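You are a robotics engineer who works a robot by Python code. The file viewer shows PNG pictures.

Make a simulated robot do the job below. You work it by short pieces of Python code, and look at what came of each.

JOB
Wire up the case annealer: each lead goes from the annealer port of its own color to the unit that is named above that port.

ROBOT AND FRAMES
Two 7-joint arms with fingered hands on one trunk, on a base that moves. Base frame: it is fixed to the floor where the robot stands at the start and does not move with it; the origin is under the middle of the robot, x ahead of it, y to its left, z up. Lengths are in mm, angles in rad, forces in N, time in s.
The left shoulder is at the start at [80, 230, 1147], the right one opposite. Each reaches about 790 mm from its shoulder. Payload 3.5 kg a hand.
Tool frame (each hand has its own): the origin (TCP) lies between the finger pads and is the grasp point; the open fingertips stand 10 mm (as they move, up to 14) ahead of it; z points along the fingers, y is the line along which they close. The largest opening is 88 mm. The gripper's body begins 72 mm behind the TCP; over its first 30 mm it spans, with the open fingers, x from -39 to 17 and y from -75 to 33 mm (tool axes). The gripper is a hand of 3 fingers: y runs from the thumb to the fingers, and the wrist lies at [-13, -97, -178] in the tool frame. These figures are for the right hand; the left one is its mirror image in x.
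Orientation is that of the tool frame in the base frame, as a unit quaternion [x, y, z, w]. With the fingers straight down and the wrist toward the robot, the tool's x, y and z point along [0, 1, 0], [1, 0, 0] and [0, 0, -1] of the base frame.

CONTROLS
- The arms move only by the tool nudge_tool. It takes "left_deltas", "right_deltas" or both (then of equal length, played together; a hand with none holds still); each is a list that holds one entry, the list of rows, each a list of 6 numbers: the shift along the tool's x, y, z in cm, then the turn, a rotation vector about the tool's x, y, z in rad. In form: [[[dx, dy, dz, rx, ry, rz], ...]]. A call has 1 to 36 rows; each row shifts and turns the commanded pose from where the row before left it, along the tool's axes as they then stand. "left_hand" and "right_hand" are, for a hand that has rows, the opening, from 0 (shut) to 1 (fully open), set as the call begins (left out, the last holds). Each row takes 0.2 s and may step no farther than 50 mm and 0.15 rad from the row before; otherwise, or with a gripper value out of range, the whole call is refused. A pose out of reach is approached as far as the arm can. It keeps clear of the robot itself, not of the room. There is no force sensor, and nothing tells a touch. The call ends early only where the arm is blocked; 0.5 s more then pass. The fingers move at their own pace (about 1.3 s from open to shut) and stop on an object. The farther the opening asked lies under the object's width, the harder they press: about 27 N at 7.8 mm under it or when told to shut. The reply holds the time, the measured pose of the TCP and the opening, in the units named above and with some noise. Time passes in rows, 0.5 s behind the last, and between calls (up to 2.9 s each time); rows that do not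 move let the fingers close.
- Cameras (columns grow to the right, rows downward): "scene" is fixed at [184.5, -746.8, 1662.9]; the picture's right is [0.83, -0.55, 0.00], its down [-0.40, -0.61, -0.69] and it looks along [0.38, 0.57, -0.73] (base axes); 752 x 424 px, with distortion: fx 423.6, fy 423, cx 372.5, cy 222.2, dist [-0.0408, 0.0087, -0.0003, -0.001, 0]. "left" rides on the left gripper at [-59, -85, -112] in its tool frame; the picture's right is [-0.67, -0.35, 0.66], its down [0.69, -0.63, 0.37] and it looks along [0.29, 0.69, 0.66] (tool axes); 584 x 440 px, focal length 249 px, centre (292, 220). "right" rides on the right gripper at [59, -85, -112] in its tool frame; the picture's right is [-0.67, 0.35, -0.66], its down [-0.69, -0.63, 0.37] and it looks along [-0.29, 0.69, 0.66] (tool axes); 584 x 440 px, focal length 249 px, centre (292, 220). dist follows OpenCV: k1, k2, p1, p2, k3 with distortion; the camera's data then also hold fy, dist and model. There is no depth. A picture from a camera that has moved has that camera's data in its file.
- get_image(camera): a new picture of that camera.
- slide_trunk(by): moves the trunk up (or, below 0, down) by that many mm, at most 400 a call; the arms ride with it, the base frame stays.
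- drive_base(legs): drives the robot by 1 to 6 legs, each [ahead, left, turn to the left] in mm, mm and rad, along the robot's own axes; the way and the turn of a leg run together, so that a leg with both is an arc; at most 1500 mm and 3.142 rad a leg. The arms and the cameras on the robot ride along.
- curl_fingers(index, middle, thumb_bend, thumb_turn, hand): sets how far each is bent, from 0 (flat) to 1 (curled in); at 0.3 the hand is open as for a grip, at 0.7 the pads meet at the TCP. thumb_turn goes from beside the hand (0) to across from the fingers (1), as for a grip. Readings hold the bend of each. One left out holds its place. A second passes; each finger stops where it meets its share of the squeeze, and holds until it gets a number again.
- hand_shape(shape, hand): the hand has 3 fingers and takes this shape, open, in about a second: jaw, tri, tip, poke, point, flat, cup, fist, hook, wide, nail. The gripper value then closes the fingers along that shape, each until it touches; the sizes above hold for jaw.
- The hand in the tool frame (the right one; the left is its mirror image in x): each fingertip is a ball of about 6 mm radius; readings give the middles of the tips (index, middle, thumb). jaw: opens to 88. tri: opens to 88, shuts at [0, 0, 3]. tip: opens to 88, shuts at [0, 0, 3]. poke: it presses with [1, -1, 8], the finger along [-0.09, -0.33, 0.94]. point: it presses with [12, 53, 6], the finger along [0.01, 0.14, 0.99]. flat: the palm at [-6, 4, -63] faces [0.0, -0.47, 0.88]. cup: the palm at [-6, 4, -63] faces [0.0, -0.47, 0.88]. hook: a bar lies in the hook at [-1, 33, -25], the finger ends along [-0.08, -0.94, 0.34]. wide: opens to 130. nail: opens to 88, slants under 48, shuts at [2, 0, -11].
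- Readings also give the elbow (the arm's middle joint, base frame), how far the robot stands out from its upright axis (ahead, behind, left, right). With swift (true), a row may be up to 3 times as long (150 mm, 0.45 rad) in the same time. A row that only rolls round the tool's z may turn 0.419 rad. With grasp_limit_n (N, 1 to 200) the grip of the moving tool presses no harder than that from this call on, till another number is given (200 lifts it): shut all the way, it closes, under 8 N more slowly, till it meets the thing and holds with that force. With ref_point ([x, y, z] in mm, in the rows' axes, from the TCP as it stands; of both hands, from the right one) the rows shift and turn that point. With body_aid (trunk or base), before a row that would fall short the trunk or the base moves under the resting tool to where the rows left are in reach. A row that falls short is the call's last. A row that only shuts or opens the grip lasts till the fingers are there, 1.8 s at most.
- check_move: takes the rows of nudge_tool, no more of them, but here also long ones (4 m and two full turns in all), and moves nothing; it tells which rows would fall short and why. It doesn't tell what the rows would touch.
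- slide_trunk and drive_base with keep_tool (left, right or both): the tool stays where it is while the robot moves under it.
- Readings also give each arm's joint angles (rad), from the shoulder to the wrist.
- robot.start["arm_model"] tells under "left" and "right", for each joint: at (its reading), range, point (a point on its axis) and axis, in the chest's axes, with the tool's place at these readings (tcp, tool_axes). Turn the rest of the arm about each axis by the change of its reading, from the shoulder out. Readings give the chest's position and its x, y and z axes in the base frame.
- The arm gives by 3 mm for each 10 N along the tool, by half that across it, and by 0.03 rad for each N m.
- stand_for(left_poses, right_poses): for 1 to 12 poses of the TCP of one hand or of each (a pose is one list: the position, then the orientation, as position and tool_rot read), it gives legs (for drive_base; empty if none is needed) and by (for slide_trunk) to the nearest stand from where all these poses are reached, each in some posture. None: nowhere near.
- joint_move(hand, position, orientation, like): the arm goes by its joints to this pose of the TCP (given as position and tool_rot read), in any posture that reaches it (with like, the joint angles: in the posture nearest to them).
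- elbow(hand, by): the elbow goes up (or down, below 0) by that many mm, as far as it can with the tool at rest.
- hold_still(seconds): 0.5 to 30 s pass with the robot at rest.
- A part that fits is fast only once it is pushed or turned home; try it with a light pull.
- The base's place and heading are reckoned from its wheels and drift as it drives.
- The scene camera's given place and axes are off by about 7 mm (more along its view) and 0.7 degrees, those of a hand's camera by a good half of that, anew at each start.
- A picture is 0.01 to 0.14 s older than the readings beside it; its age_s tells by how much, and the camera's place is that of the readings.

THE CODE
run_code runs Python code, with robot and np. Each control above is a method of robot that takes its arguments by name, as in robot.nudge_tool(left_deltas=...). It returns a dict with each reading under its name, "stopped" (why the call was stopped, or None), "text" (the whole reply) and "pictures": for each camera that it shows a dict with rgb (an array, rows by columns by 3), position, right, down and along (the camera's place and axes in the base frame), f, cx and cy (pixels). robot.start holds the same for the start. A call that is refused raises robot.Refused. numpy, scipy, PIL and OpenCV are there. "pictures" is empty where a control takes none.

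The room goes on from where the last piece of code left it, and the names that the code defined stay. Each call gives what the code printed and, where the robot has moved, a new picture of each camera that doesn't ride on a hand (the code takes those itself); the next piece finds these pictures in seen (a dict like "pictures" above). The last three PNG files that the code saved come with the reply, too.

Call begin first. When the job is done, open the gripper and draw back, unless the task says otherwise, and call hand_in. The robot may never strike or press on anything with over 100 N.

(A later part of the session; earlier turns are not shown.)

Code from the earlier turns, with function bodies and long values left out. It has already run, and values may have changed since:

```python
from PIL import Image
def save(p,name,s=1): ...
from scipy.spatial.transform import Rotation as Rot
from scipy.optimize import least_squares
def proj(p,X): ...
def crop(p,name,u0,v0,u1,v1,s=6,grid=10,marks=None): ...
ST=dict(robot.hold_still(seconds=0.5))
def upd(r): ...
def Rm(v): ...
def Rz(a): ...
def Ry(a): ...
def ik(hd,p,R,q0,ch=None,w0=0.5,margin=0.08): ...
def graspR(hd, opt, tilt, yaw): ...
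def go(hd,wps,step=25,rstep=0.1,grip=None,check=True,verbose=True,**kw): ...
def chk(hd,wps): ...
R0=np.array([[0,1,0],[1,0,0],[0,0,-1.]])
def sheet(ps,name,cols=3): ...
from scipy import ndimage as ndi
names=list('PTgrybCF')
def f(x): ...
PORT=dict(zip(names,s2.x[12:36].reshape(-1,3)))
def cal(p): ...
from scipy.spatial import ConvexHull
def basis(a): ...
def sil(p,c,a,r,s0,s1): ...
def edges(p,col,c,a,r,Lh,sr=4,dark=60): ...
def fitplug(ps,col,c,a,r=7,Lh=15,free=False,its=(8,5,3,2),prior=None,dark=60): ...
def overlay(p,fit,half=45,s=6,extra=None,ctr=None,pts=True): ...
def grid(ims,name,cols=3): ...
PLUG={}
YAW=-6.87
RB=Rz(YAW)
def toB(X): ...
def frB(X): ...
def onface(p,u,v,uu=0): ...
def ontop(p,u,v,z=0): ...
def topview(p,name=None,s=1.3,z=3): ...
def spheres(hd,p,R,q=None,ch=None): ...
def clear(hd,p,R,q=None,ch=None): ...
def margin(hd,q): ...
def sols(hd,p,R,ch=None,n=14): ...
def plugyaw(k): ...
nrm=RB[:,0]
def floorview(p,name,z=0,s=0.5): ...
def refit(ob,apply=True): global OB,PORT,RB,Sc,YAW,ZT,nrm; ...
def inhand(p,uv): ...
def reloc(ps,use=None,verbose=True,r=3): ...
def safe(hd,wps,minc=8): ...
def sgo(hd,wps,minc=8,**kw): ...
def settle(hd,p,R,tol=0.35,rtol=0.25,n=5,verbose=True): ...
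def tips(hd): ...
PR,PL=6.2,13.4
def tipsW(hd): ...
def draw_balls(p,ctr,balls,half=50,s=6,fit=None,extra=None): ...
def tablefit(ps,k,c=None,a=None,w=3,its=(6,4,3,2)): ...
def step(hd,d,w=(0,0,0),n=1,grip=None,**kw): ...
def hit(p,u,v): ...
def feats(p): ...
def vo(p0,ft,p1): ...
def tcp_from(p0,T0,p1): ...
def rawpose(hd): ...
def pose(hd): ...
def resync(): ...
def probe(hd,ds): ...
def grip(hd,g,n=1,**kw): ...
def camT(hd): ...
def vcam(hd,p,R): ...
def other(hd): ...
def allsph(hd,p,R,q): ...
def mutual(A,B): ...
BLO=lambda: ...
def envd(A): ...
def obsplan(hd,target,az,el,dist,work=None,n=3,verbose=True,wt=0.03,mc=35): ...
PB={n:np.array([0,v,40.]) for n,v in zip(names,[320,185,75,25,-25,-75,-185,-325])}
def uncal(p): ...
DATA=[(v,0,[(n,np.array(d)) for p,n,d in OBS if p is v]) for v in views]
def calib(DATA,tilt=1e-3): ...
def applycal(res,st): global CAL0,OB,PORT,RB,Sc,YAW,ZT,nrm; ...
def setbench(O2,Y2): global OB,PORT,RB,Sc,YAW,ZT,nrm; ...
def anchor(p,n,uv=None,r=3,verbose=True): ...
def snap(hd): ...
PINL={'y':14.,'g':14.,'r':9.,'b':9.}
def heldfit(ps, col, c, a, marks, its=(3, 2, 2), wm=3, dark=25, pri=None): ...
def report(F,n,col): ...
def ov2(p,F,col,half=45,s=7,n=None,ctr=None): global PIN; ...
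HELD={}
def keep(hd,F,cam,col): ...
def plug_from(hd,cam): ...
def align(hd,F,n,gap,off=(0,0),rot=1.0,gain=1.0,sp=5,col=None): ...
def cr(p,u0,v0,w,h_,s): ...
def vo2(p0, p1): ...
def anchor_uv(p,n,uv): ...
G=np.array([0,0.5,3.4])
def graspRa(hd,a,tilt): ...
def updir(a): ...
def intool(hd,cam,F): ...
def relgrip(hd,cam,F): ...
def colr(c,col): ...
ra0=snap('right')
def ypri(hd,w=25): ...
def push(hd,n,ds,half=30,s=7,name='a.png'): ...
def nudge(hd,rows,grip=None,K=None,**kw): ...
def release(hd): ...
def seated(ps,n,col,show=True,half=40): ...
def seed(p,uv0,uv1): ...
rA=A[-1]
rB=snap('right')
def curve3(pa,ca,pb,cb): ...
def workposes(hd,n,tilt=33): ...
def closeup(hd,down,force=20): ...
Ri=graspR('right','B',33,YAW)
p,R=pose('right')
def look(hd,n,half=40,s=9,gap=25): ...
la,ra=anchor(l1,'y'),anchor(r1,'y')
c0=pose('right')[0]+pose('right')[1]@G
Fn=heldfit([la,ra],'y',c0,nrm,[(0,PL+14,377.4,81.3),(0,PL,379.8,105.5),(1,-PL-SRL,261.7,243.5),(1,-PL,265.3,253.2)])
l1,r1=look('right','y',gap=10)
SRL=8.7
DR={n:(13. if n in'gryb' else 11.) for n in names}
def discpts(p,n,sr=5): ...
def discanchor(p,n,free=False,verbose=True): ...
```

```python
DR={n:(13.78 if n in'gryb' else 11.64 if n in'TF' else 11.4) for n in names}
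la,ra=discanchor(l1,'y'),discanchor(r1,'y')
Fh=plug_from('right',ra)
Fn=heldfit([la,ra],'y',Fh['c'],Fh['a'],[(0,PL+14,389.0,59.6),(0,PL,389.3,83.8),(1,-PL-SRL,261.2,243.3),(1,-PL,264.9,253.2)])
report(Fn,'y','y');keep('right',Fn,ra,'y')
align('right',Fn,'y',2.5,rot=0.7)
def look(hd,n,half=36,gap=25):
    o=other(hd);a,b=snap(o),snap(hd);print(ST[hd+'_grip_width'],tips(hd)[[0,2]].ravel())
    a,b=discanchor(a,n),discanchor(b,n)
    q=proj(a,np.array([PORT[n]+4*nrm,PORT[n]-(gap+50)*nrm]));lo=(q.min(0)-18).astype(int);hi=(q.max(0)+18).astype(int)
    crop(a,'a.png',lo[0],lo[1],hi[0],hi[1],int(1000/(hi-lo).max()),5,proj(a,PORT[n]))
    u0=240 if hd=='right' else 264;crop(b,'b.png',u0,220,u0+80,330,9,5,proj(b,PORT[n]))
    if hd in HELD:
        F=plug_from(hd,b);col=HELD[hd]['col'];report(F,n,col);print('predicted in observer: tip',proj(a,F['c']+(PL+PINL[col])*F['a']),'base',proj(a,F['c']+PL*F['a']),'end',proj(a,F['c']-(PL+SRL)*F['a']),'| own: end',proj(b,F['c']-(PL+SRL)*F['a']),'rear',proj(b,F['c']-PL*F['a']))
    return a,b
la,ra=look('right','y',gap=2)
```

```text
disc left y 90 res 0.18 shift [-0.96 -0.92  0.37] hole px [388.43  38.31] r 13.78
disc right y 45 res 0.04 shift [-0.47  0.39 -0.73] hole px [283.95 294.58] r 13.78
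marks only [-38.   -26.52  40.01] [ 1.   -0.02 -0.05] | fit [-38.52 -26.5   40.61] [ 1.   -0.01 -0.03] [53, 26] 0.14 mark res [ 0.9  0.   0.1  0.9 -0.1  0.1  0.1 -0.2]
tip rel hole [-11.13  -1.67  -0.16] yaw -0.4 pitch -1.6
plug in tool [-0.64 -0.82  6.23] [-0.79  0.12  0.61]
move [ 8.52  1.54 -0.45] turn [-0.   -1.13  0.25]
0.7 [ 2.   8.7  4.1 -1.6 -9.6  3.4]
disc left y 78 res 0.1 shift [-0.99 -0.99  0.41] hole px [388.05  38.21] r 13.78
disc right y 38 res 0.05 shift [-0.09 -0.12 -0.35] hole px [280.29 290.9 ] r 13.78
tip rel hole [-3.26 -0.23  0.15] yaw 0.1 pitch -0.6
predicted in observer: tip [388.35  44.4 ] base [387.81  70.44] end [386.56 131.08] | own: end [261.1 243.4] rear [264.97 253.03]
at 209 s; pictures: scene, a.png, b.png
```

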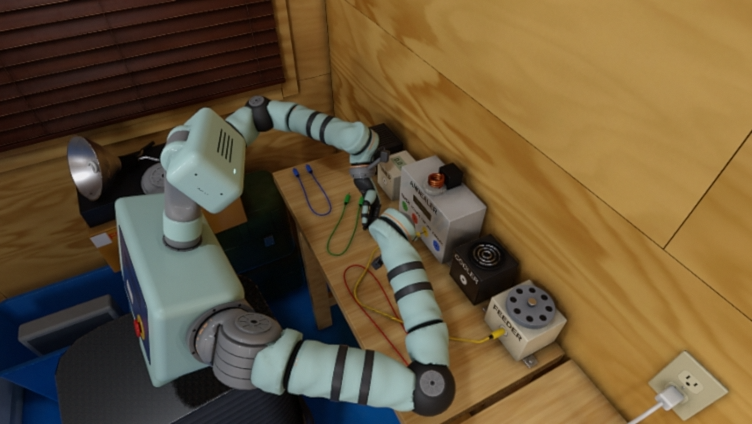

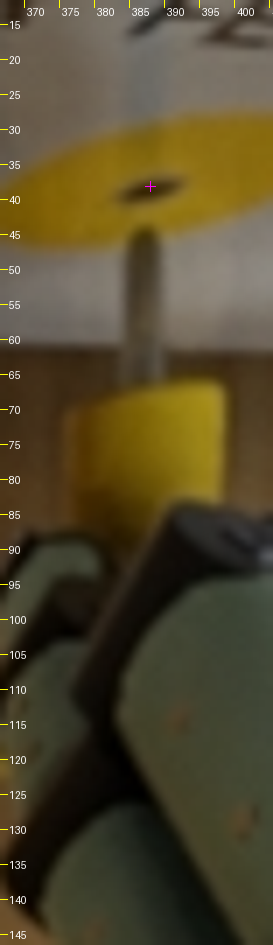

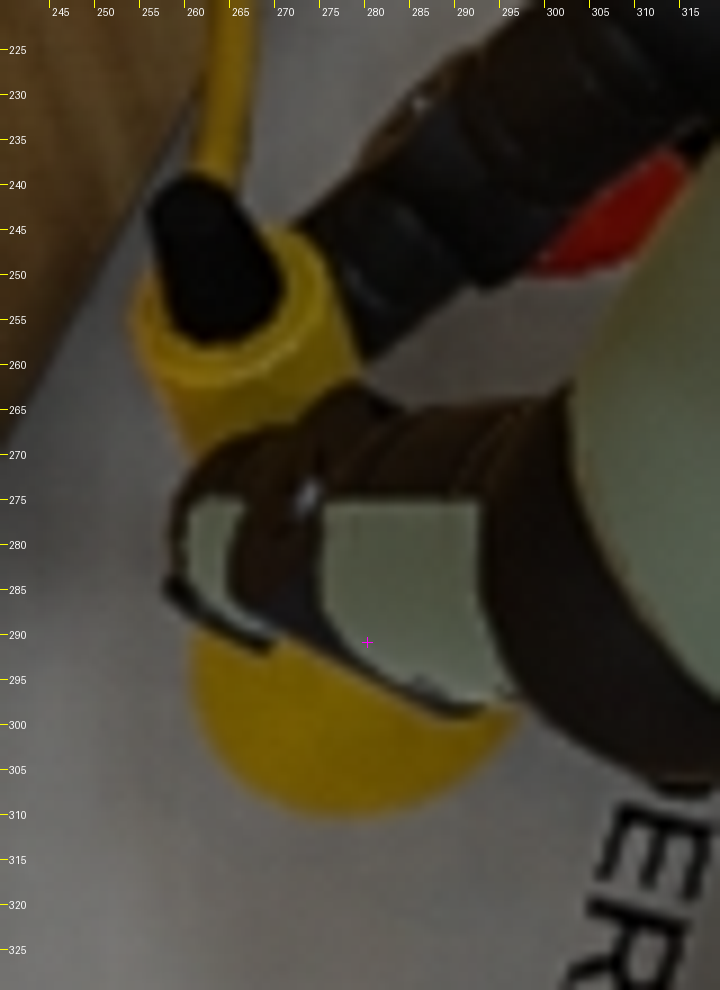

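```python
def push(hd,n,ds,half=36,s=6,name='a.png'):
    o=other(hd);A=[];B=[];p0=rawpose(hd)[0];cum=0;uv=None
    for d in ds:
        if np.any(d):step(hd,nrm*d if np.isscalar(d) else RB@np.array(d,float),n=2,K=0);cum+=d if np.isscalar(d) else d[0]
        a,b=snap(o),snap(hd)
        if uv is None:uv=proj(a,PORT[n]-11*nrm)
        u,v=uv;A.append(cr(a,int(u)-half,int(v)-half,2*half,2*half,s))
        u,v=(275,266) if hd=='right' else (309,266);B.append(cr(b,int(u)-half,int(v)-half,2*half,2*half,s))
        print('cmd',cum,'read',(rawpose(hd)[0]-p0)@RB,'lag',(pose(hd)[0]-rawpose(hd)[0])@RB,'w',ST[hd+'_grip_width'])
    grid(A+B,name,len(A));return a,b
l1,r1=push('right','y',[(3,-0.2,0),3,3,3])
```

```text
cmd 3 read [ 4.49 -1.39 -0.5 ] lag [-0.16  1.73  0.36] w 0.7
cmd 6 read [ 6.2  -1.39  0.5 ] lag [ 1.13  1.73 -0.64] w 0.7
cmd 9 read [9.98 0.76 0.8 ] lag [ 0.35 -0.42 -0.94] w 1.2
cmd 12 read [11.17  0.9   0.1 ] lag [ 2.16 -0.56 -0.24] w 1.0
at 212 s; pictures: scene, a.png
```

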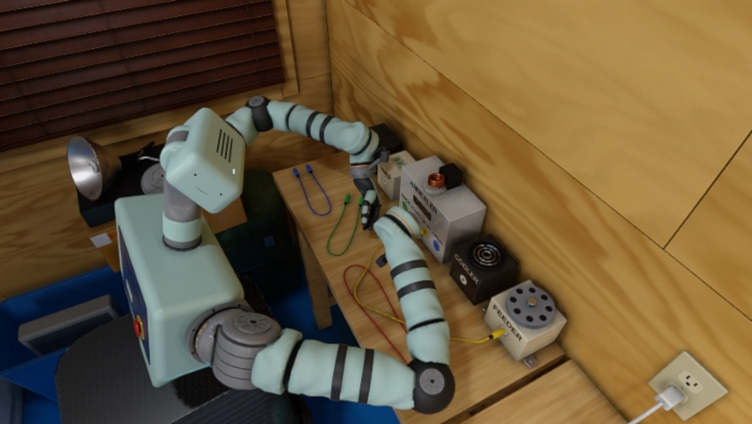

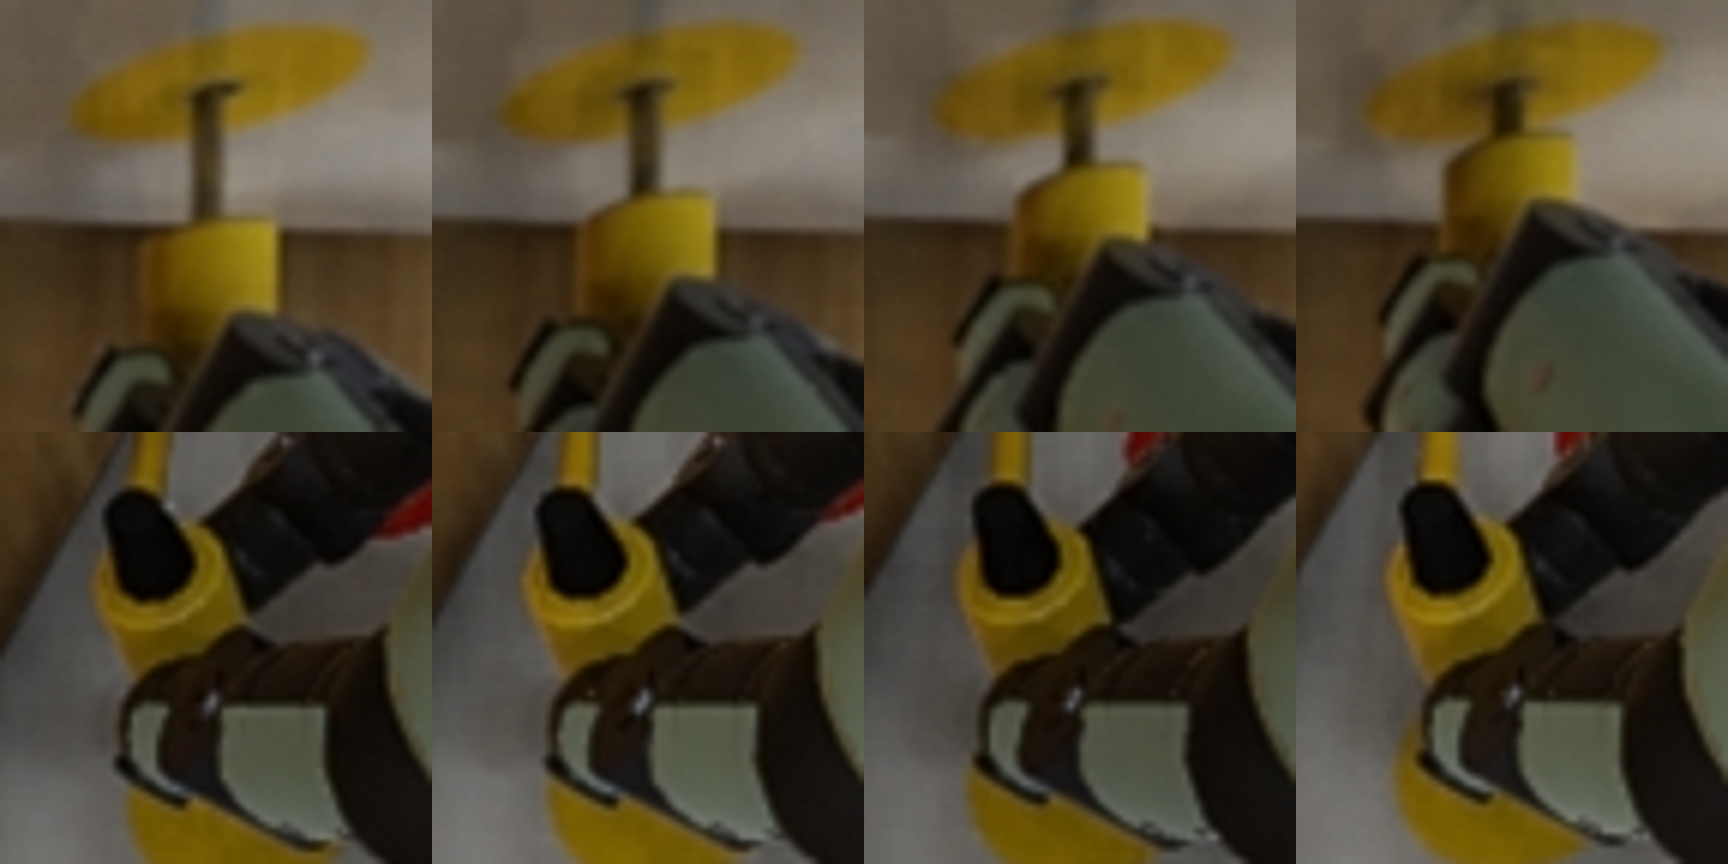

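```python
l1,r1=push('right','y',[2.5,2.5,2,1.5])
```

```text
cmd 2.5 read [ 2.36  0.48 -0.2 ] lag [ 2.3  -1.03 -0.04] w 1.0
cmd 5.0 read [ 3.03 -0.05  1.4 ] lag [ 4.13 -0.51 -1.64] w 1.0
cmd 7.0 read [4.32 0.1  1.5 ] lag [ 4.84 -0.66 -1.74] w 1.1
cmd 8.5 read [7.2  0.44 0.7 ] lag [ 3.46 -0.99 -0.94] w 1.0
at 214 s; pictures: scene, a.png
```

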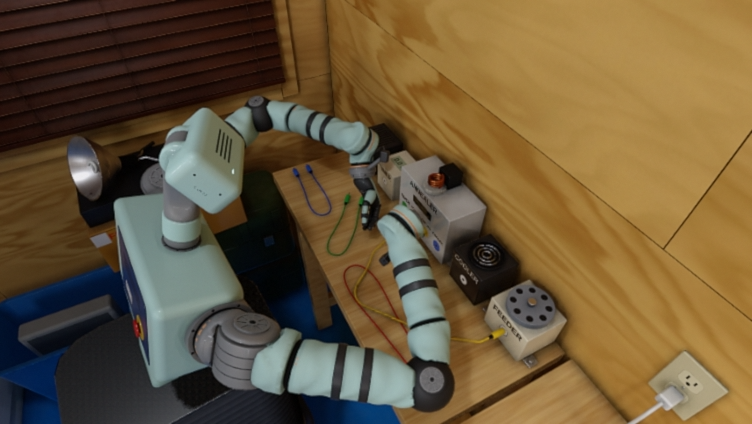

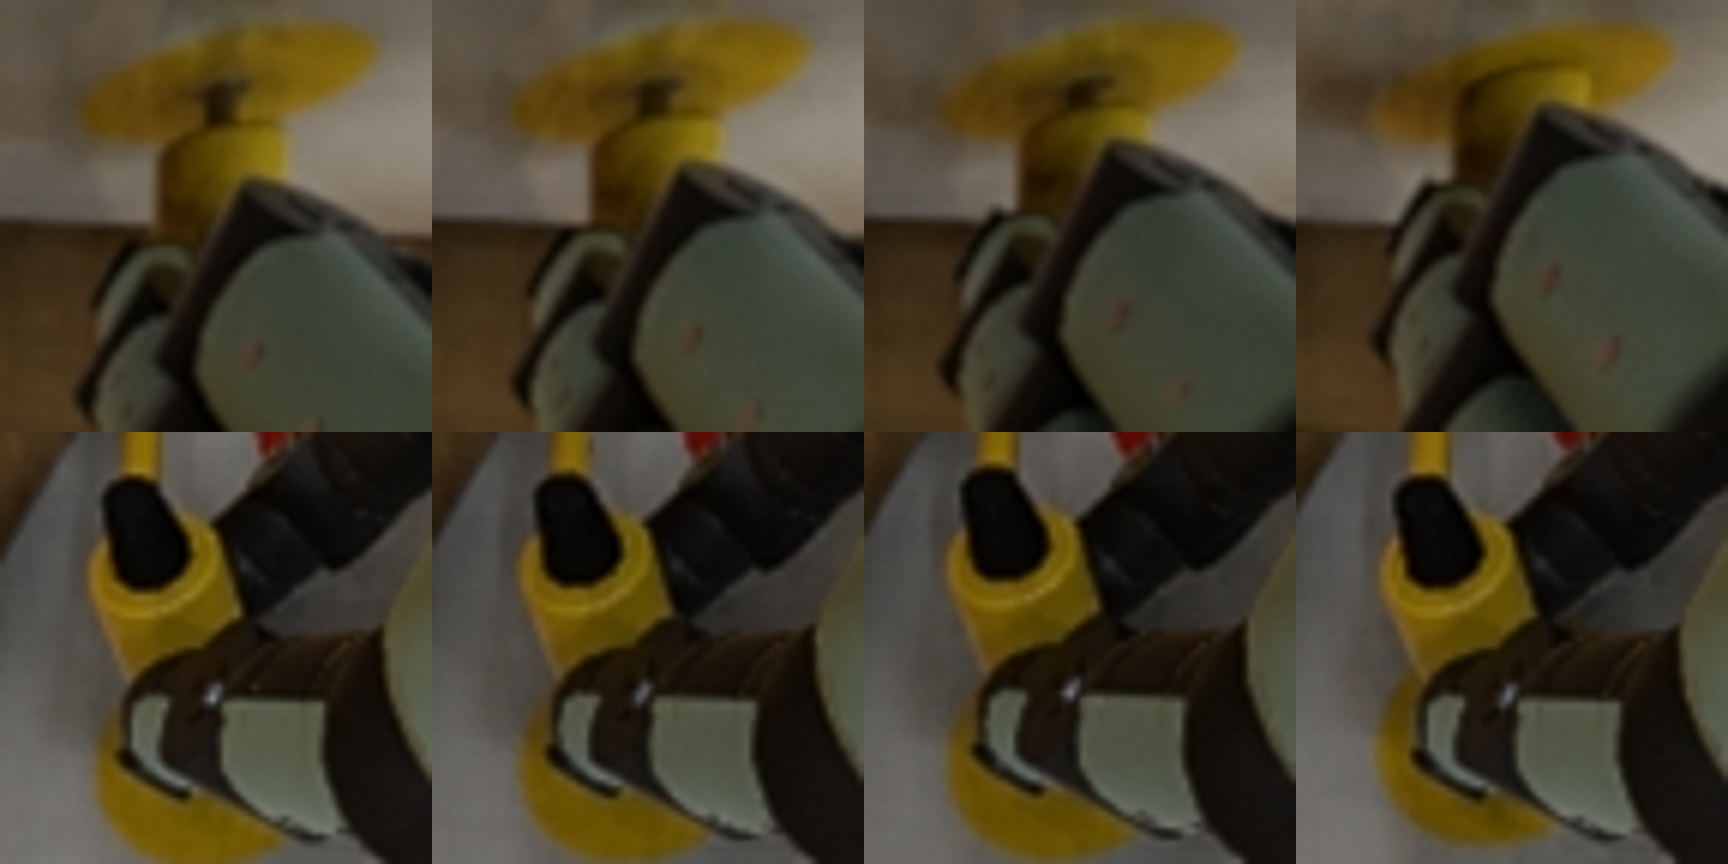

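```python
l1,r1=push('right','y',[1.5,(-3,0.5,0.5),(-2.5,0.3,0.3),-0.8],name='b.png')
release('right')
l1,r1=discanchor(snap('left'),'y'),discanchor(snap('right'),'y')
grid(seated([l1,r1],'y','y'),'a.png',2);save(snap('left'),'c.png',2)
```

```text
cmd 1.5 read [ 0.42 -0.15 -0.1 ] lag [ 4.54 -0.84 -0.84] w 1.0
cmd -1.5 read [-0.21  0.08  0.  ] lag [ 2.17 -0.57 -0.44] w 0.9
cmd -4.0 read [0.71 3.41 1.8 ] lag [-1.25 -3.6  -1.94] w 0.8
cmd -4.8 read [-2.    1.58  2.5 ] lag [ 0.66 -1.77 -2.64] w 0.0
width 27.1 tips [[-0.1, 21.4, 4.7], [-7.0, -2.7, -40.5], [-0.6, -21.3, 3.1]]
disc left y 67 res 0.11 shift [-1.08 -0.71  0.15] hole px [388.35  38.54] r 13.78
disc right y 74 res 0.06 shift [-0.15  0.68  0.2 ] hole px [225.6  286.13] r 13.78
gap -2.605240822617215 off [-0.19 -0.38] [1.   0.01 0.03] [103, 37]
at 221 s; pictures: scene, b.png, a.png, c.png
```

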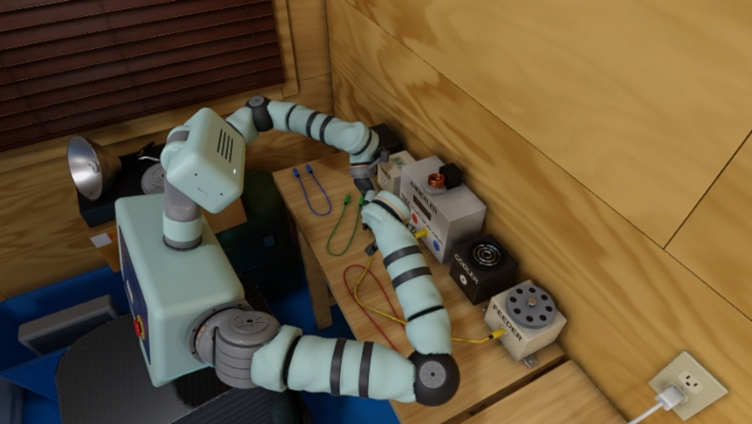

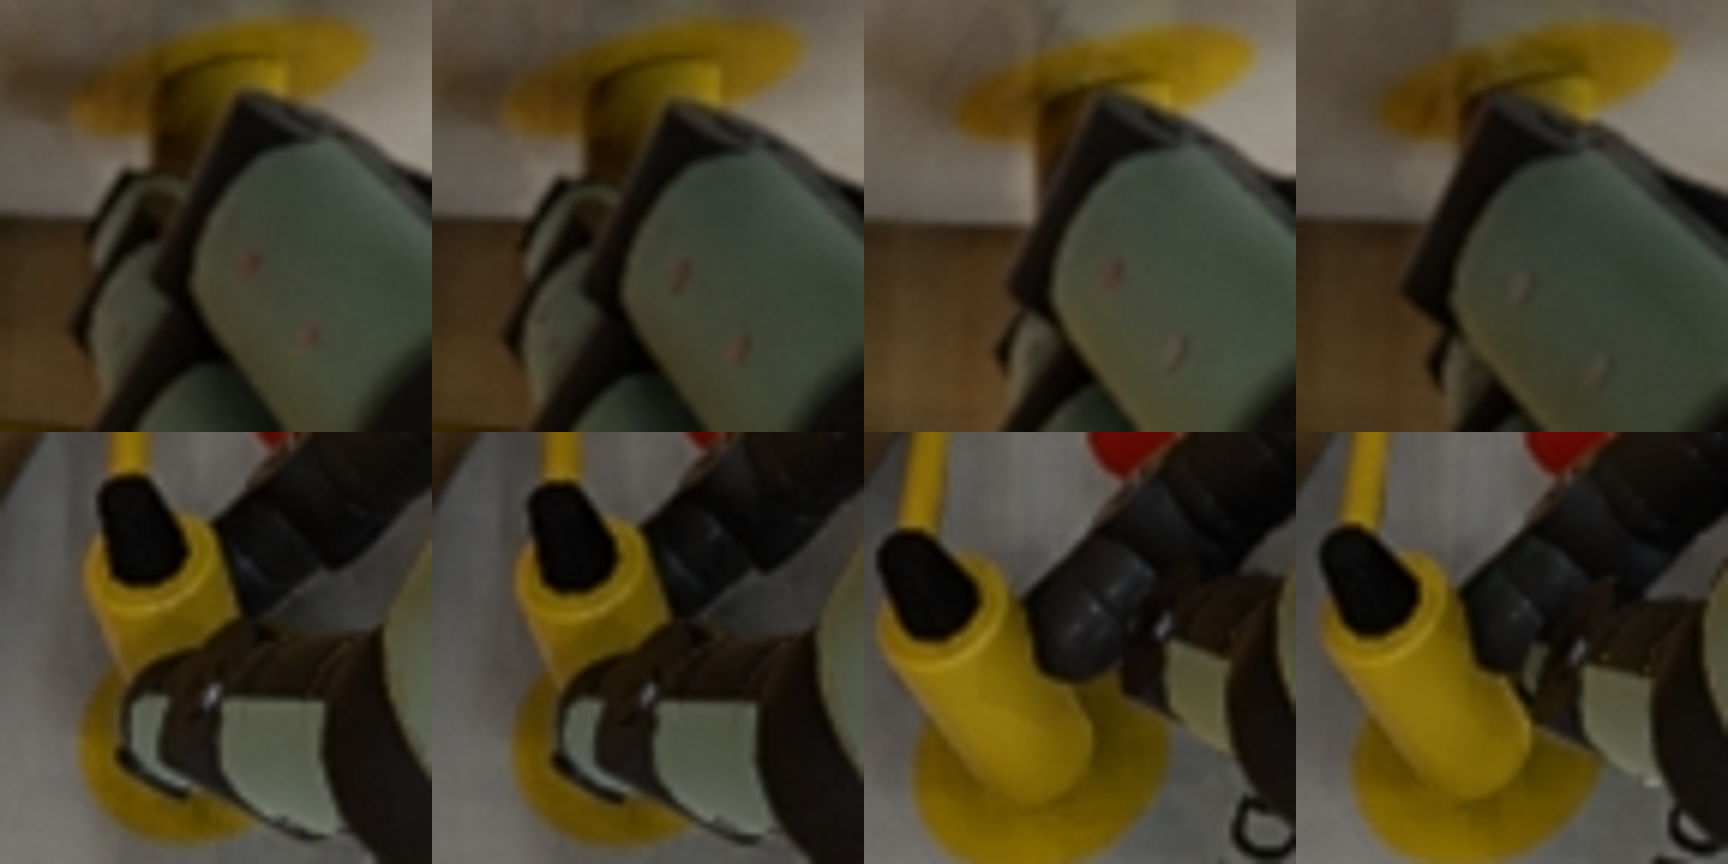

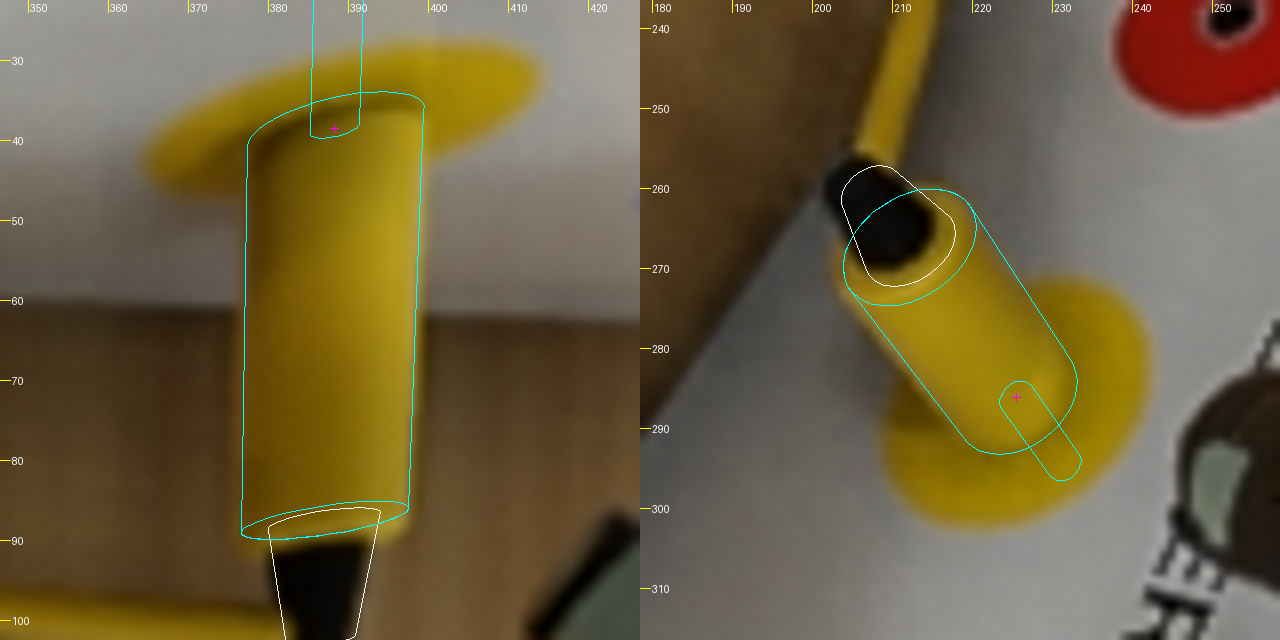

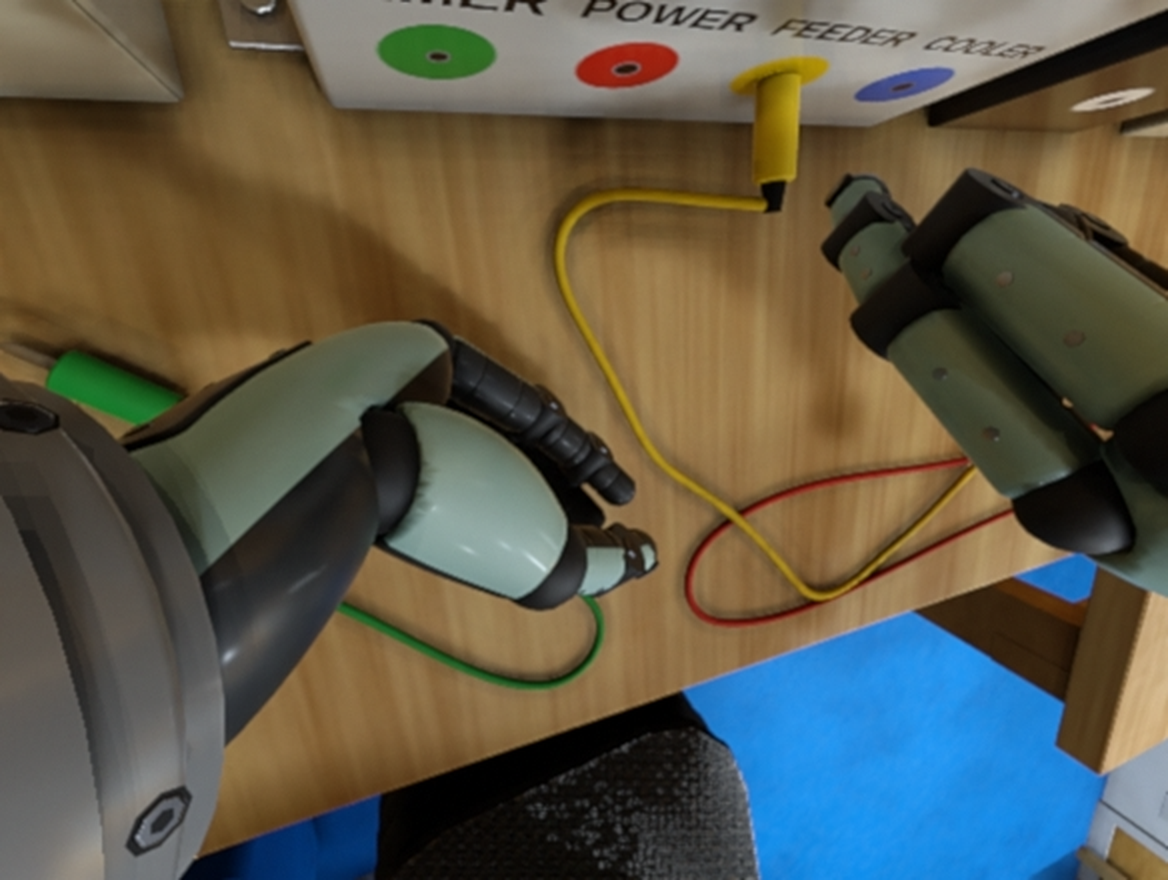

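```python
def rearmark(p,n):
    # place of the plug's rear edge along its axis, from the plug colour / black boundary
    s=np.arange(20,36,0.05);q=proj(p,PORT[n]-np.outer(s,nrm));img=p['rgb'].astype(float).max(2)
    g=ndi.map_coordinates(img,[q[:,1],q[:,0]],order=1);hi=np.median(g[:60]);lo=g.min();k=np.argmax(g<(hi+lo)/2);return s[k]
print('rear before',rearmark(l1,'y'))
tp=PORT['y']-15.5*nrm-Ri@G+[0,0,-1.5]
sgo('right',[(tp+[0,0,25],Ri),(tp+[0,0,4],Ri)],step=8,grip=24/88);go('right',(tp,Ri))
r1=discanchor(snap('right'),'y');relgrip('right',r1,dict(c=PORT['y']-14*nrm,a=nrm))
```

```text
rear before 28.35000000000012
right at [ 653.47 -234.44  906.9 ] err [ 0.55 -0.8  -0.45] [ 0.05 -0.03  0.19] q [1.391, 1.114, -0.709, 1.991, 1.655, -1.281, -0.117]
   clear (np.float64(17.6), 'mid', 'A') elbow [-220. -372.  116.]
right at [ 654.22 -235.32  902.01] err [-0.2   0.08  0.43] [ 0.01 -0.03 -0.09] q [1.379, 1.114, -0.705, 1.986, 1.656, -1.272, -0.141]
disc right y 14 res 0.02 shift [-0.05 -0.03 -0.14] hole px [280.91 279.88] r 13.78
plug in tool [-2.11  0.58  3.46] [-0.84 -0.    0.54] | pinch rel plug: along -2.0 side -1.3 above -0.8 each [-1.1 -0.5]
at 224 s; pictures: scene
```

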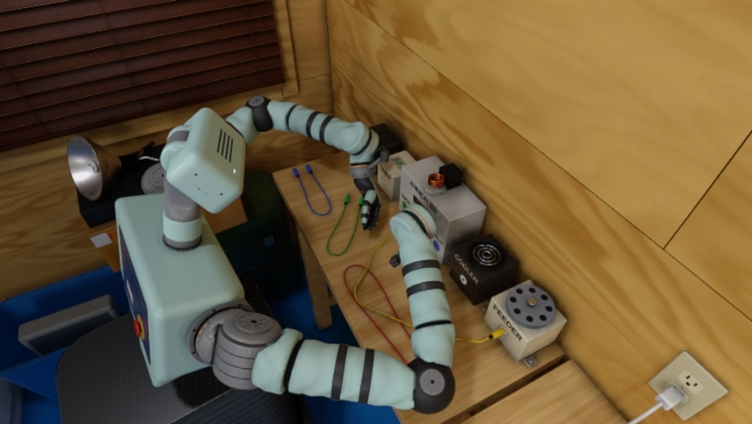

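```python
step('right',RB@[0,0.7,-0.8],K=0)
grip('right',0.0,grasp_limit_n=20);upd(robot.hold_still(seconds=0.6))
l1,r1=push('right','y',[0,3,3,-4],name='b.png')
release('right')
l2,r2=discanchor(snap('left'),'y'),discanchor(snap('right'),'y');print('rear after',rearmark(l2,'y'))
grid(seated([l2,r2],'y','y'),'a.png',2)
```

```text
width 8.1 tips [[1.2, 9.2, 2.3], [-7.7, -3.0, -44.0], [-0.6, -9.4, 2.1]]
cmd 0 read [0. 0. 0.] lag [ 1.19 -0.69 -0.39] w 7.5
cmd 3 read [ 2.09  0.24 -0.4 ] lag [ 2.11 -0.93  0.01] w 7.5
cmd 6 read [2.69 0.21 1.5 ] lag [ 4.5  -0.9  -1.89] w 7.5
cmd 2 read [2.15 0.55 0.5 ] lag [ 1.04 -1.24 -0.89] w 7.4
width 29.1 tips [[0.1, 20.8, 4.1], [-7.0, -3.5, -39.8], [0.0, -21.7, 2.5]]
disc left y 73 res 0.1 shift [-0.28 -0.75  0.5 ] hole px [388.11  38.33] r 13.78
disc right y 69 res 0.06 shift [-0.01 -0.7  -0.51] hole px [231.91 293.32] r 13.78
rear after 27.80000000000011
gap -2.581126780122288 off [-0.   -0.47] [ 1.   -0.    0.01] [108, 45]
at 232 s; pictures: scene, b.png, a.png
```

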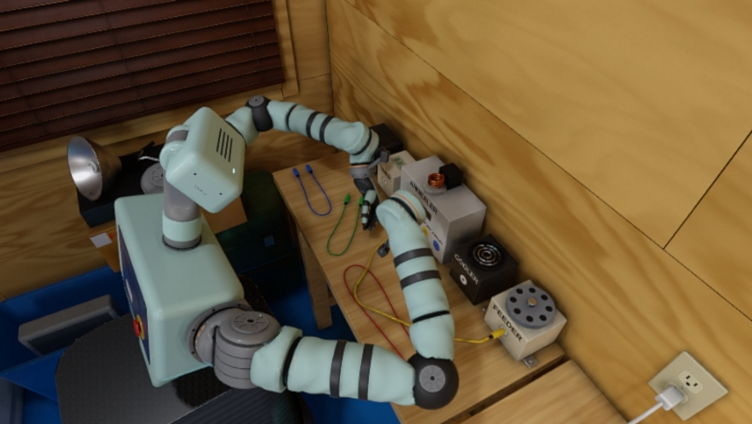

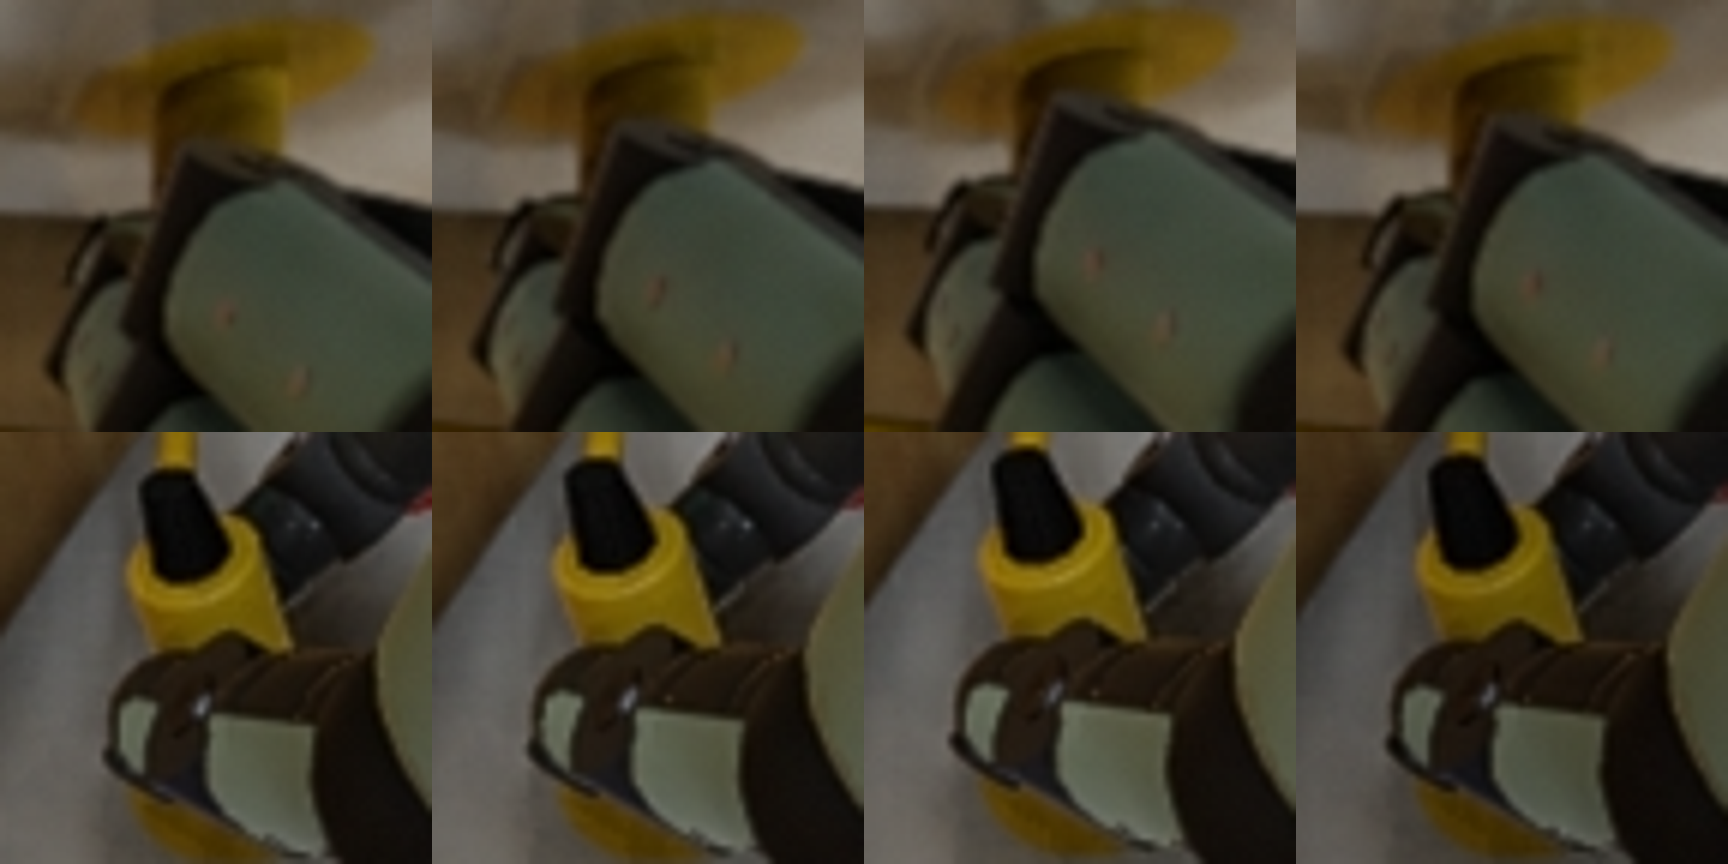

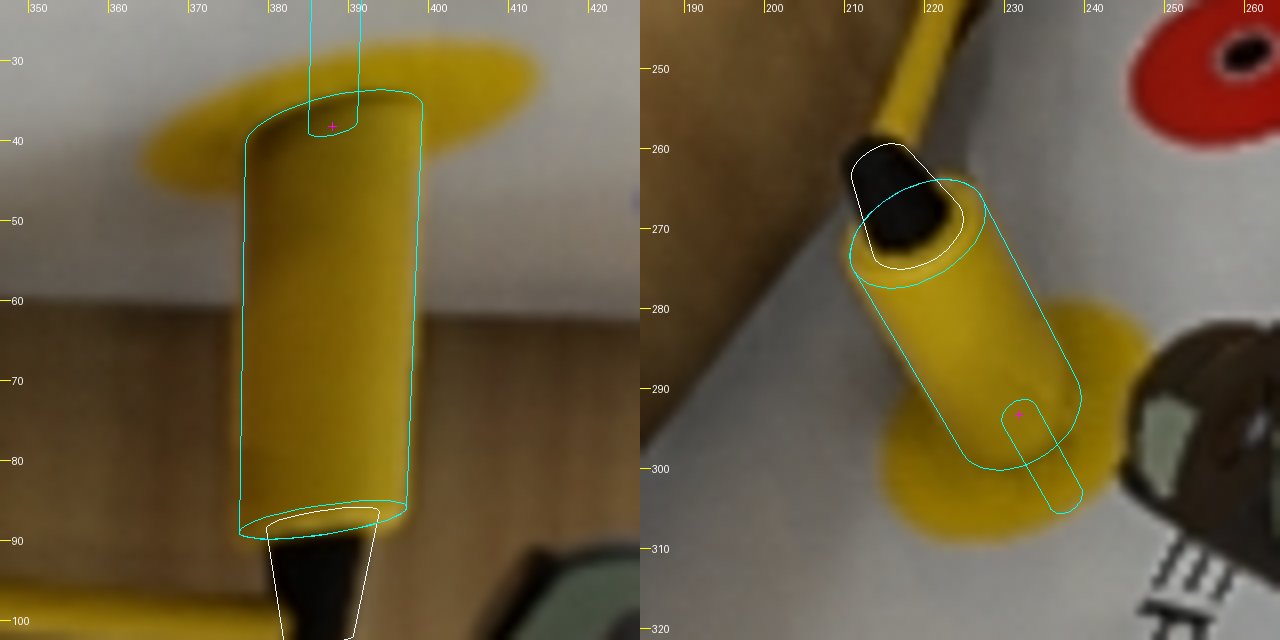

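```python
p,R=pose('left')
sgo('left',[(p+[-10,40,90],R),(frB([-140,230,160]),Rz(-25)@Ry(-15)@R0)])
grip('right',3/88,n=2,grasp_limit_n=8)
tp=frB([-15,25,9])-Ri@G
sgo('right',[(frB([-25,-10,95]),Ri),(tp+[0,0,70],Ri),(tp,Ri)],step=10)
A=[snap('left')]
step('right',RB@[-45,-3,0],n=8);A.append(snap('left'))
step('right',RB@[-45,-22,0],n=8)
step('right',RB@[8,0,0],n=2);step('right',RB@[0,0,90],n=6);A.append(snap('left'))
Image.fromarray(np.vstack([topview(x)[:380,300:1100] for x in A])).save('a.png');save(snap('right'),'b.png',2)
```

```text
left at [ 562.31   31.75 1020.5 ] err [-0.58  0.98  0.59] [-0.16  0.12 -0.05] q [1.838, 1.527, -0.894, 2.309, 1.777, -1.389, 1.337]
   clear (np.float64(160.0), 'mid', 'T') elbow [-401.  531.  239.]
width 2.8 tips [[1.0, 8.1, 3.5], [-7.0, -3.5, -39.8], [0.0, -8.0, 2.0]]
right at [ 660.6  -185.19  873.58] err [-0.3  -0.44 -0.63] [-0.02 -0.05 -0.05] q [1.401, 0.953, -0.785, 1.937, 1.496, -1.278, -0.054]
   clear (np.float64(16.3), 'mid', 'A') elbow [-198. -337.   92.]
at 249 s; pictures: scene, a.png, b.png
```

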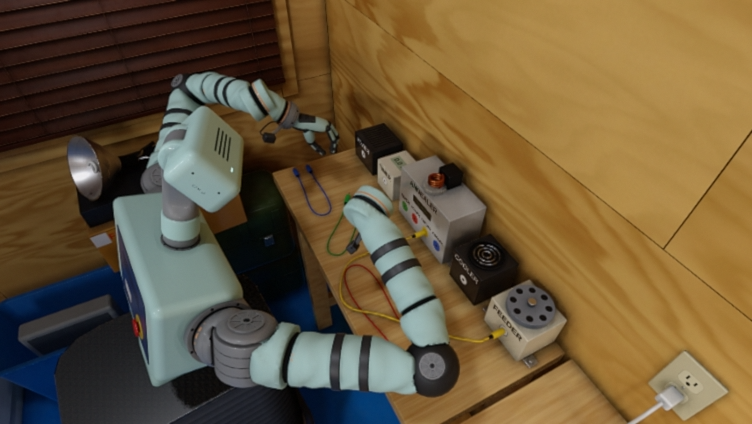

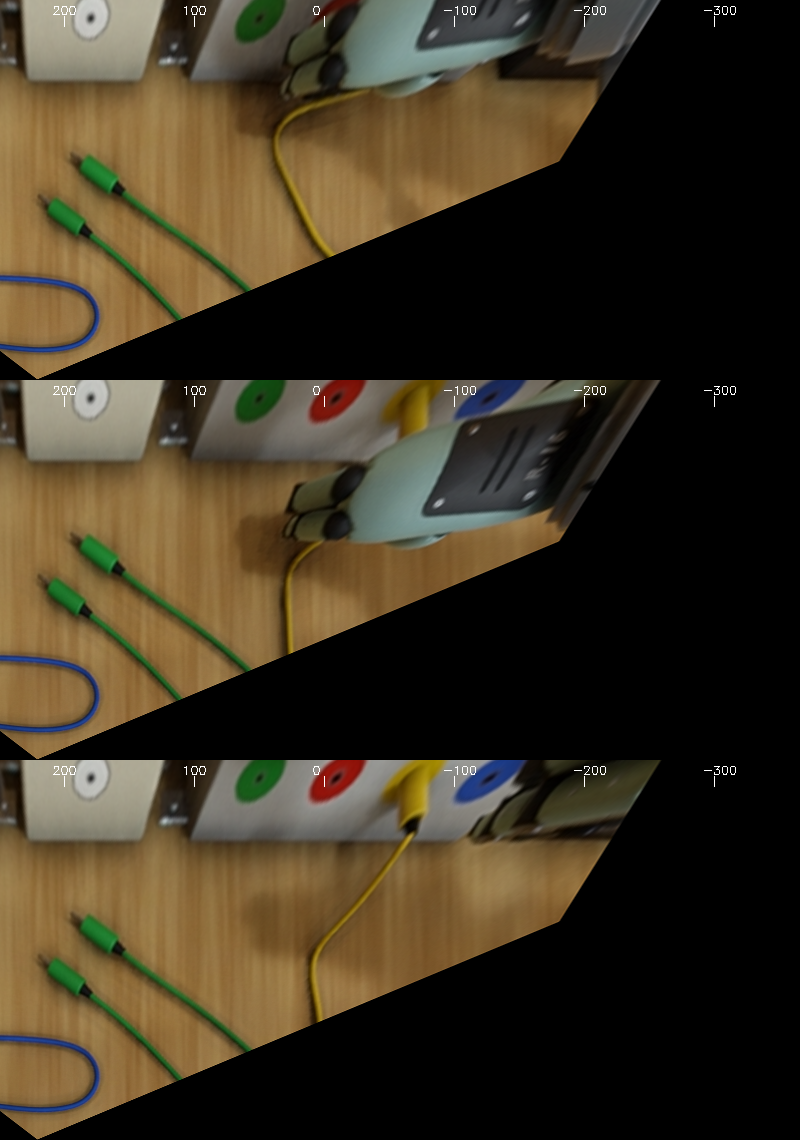

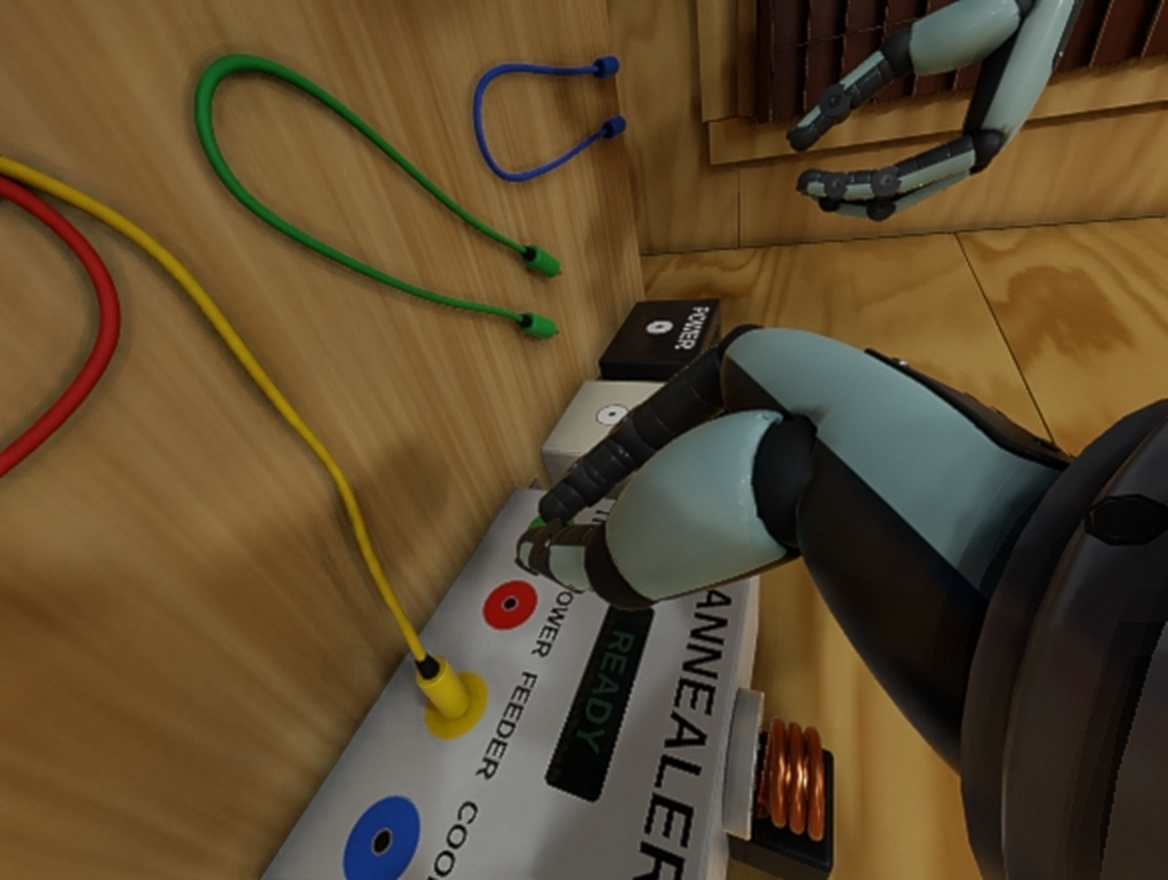

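```python
def pickR(hd,a,tilt=33,roll=3):
    a=np.array([a[0],a[1],0.]);a/=np.linalg.norm(a);R=graspRa(hd,a,tilt)
    return Rm(a*np.radians(roll)*(1 if hd=='right' else -1))@R
R=pickR('right',nrm);print('thumb lower:',(R@[0,-10,0])[2],(pickR('left',nrm)@[0,-10,0])[2])
upd(robot.hand_shape(shape='tip',hand='left'))
wG=workposes('left','g')
ws=[obsplan('right',PORT['g']-20*nrm,az,el,ds,wG+[(PLUG['g2']['c'],pickR('left',PLUG['g2']['a']))]) for az,el,ds in((15,35,150),(20,40,170),(30,25,150))]
for p,R in ws:print(safe('right',[(p+[-20,-20,60],R),(p,R)]))
Rg=pickR('left',PLUG['g2']['a']);tp=PLUG['g2']['c']-Rg@G
print(chk('left',[(tp+[0,0,50],Rg),(tp,Rg),(tp+[0,0,40],Rg),wG[1],wG[0]])['text'])
```

```text
thumb lower: -0.5233595624294383 -0.5233595624294383
obs right tcpB [-49. -14.  96.] camB [-167.  -82.  156.] want [-52. -44. 126.] px [227. 211.] env 33.0 mut 33.0 q [ 1.6   1.38 -0.98  2.14  1.48 -0.82  0.58] turn 38.0 z [ 0.37  0.2  -0.91]
obs right tcpB [-37.  50. 176.] camB [-95. -86. 172.] want [-65. -47. 149.] px [ 67. 278.] env 31.0 mut 33.0 q [ 1.37  0.98 -0.48  1.81  2.14 -0.97 -0.85] turn 39.0 z [ 0.58  0.55 -0.6 ]
obs right tcpB [-38.  38. 176.] camB [-140.  -69.  159.] want [-88. -43. 103.] px [ 98. 169.] env 32.0 mut 33.0 q [ 1.34  0.98 -0.48  2.17  1.24 -1.11 -0.28] turn 36.0 z [ 0.91  0.16 -0.39]
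True
NOT SAFE right (np.float64(6.2), 'elbow', 'table') every row is in reach
False
True
every row is in reach
left fingertips at the last pose, as now bent (base frame): [[662.0, -185.0, 904.0], [652.0, -130.0, 942.0], [673.0, -86.0, 905.0]]
at 250 s; pictures: scene
```

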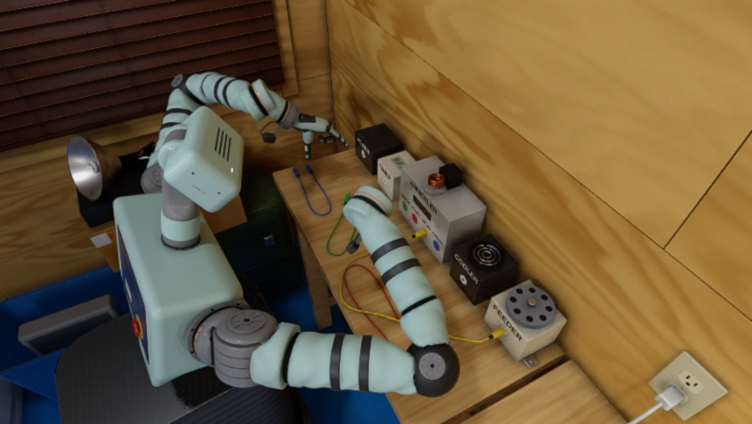

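```python
_p=np.array(l2['st']['left_position']);_R=Rot.from_quat(l2['st']['left_tool_rot']).as_matrix()
OBSREL=(toB(_p)-PB['y'],RB.T@_R);print(OBSREL)
def obspose(hd,n,off=(0,0,0),rot=None):
    p,R=OBSREL;p=p+np.array(off,float)
    if rot is not None:R=rot@R
    if hd=='right':M=np.diag([1,-1,1.]);p=M@p;R=M@R@np.diag([-1,1,1.])
    return frB(PB[n]+p),RB@R
def mutcheck(hd,w,work):
    o=other(hd);A=allsph(hd,*w,ik(hd,*w,ST[hd+'_joint angles'],w0=.3)[0])
    return [mutual(A,allsph(o,p,R,ik(o,p,R,ST[o+'_joint angles'],w0=.3)[0])).round() for p,R in work]
w=obspose('right','g',(0,5,8));print(mutcheck('right',w,wG+[(tp,Rg)]))
sgo('right',[(w[0]+[-20,-20,70],w[1]),w])
sgo('left',(tp+[0,0,45],Rg),grip=24/88)
a,b=snap('left'),snap('right');reloc([a,b])
F=tablefit([a],'g2');print(toB(F['c']),F['a']@RB,F['n'],toB(PLUG['g2']['c']));print(tips('left'))
sheet([a,b],'a.png',2)
```

```text
(array([-122.58,   68.74,   17.41]), array([[-0.69,  0.44, -0.58],
       [ 0.65,  0.03, -0.76],
       [-0.31, -0.9 , -0.3 ]]))
[np.float64(60.0), np.float64(37.0), np.float64(107.0)]
right at [ 553.2  -196.07  927.58] err [-0.61 -0.41 -1.08] [ 0.03  0.08 -0.15] q [1.77, 1.285, -1.262, 1.861, 2.62, -1.312, 2.046]
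   clear (np.float64(33.5), 'w2', 'A') elbow [-228. -381.  205.]
left at [617.43 -31.75 916.23] err [-0.25  0.82 -1.01] [-0.05  0.03  0.07] q [1.843, 1.028, -1.208, 2.185, 1.401, -1.731, 1.201]
   clear (np.float64(57.3), 'mid', 'T') elbow [-281.  447.  202.]
[('l', 'P', [0.1, -0.5]), ('l', 'g', [0.5, -1.6]), ('l', 'r', [0.6, -1.5]), ('l', 'y', [2.7, 4.3]), ('r', 'T', [2.8, -0.1]), ('r', 'g', [2.7, 0.0]), ('r', 'r', [1.4, -0.2]), ('r', 'y', [-3.5, -4.2]), ('r', 'b', [-1.3, 0.2])]
[-76.75 172.62   6.2 ] [0.6 0.8 0. ] [75] [-75.92 174.26   6.31]
[[ -1.4  12.2   3.6]
 [  7.6  -2.8 -40.1]
 [  0.1 -16.2   1.9]]
at 259 s; pictures: scene, a.png
```

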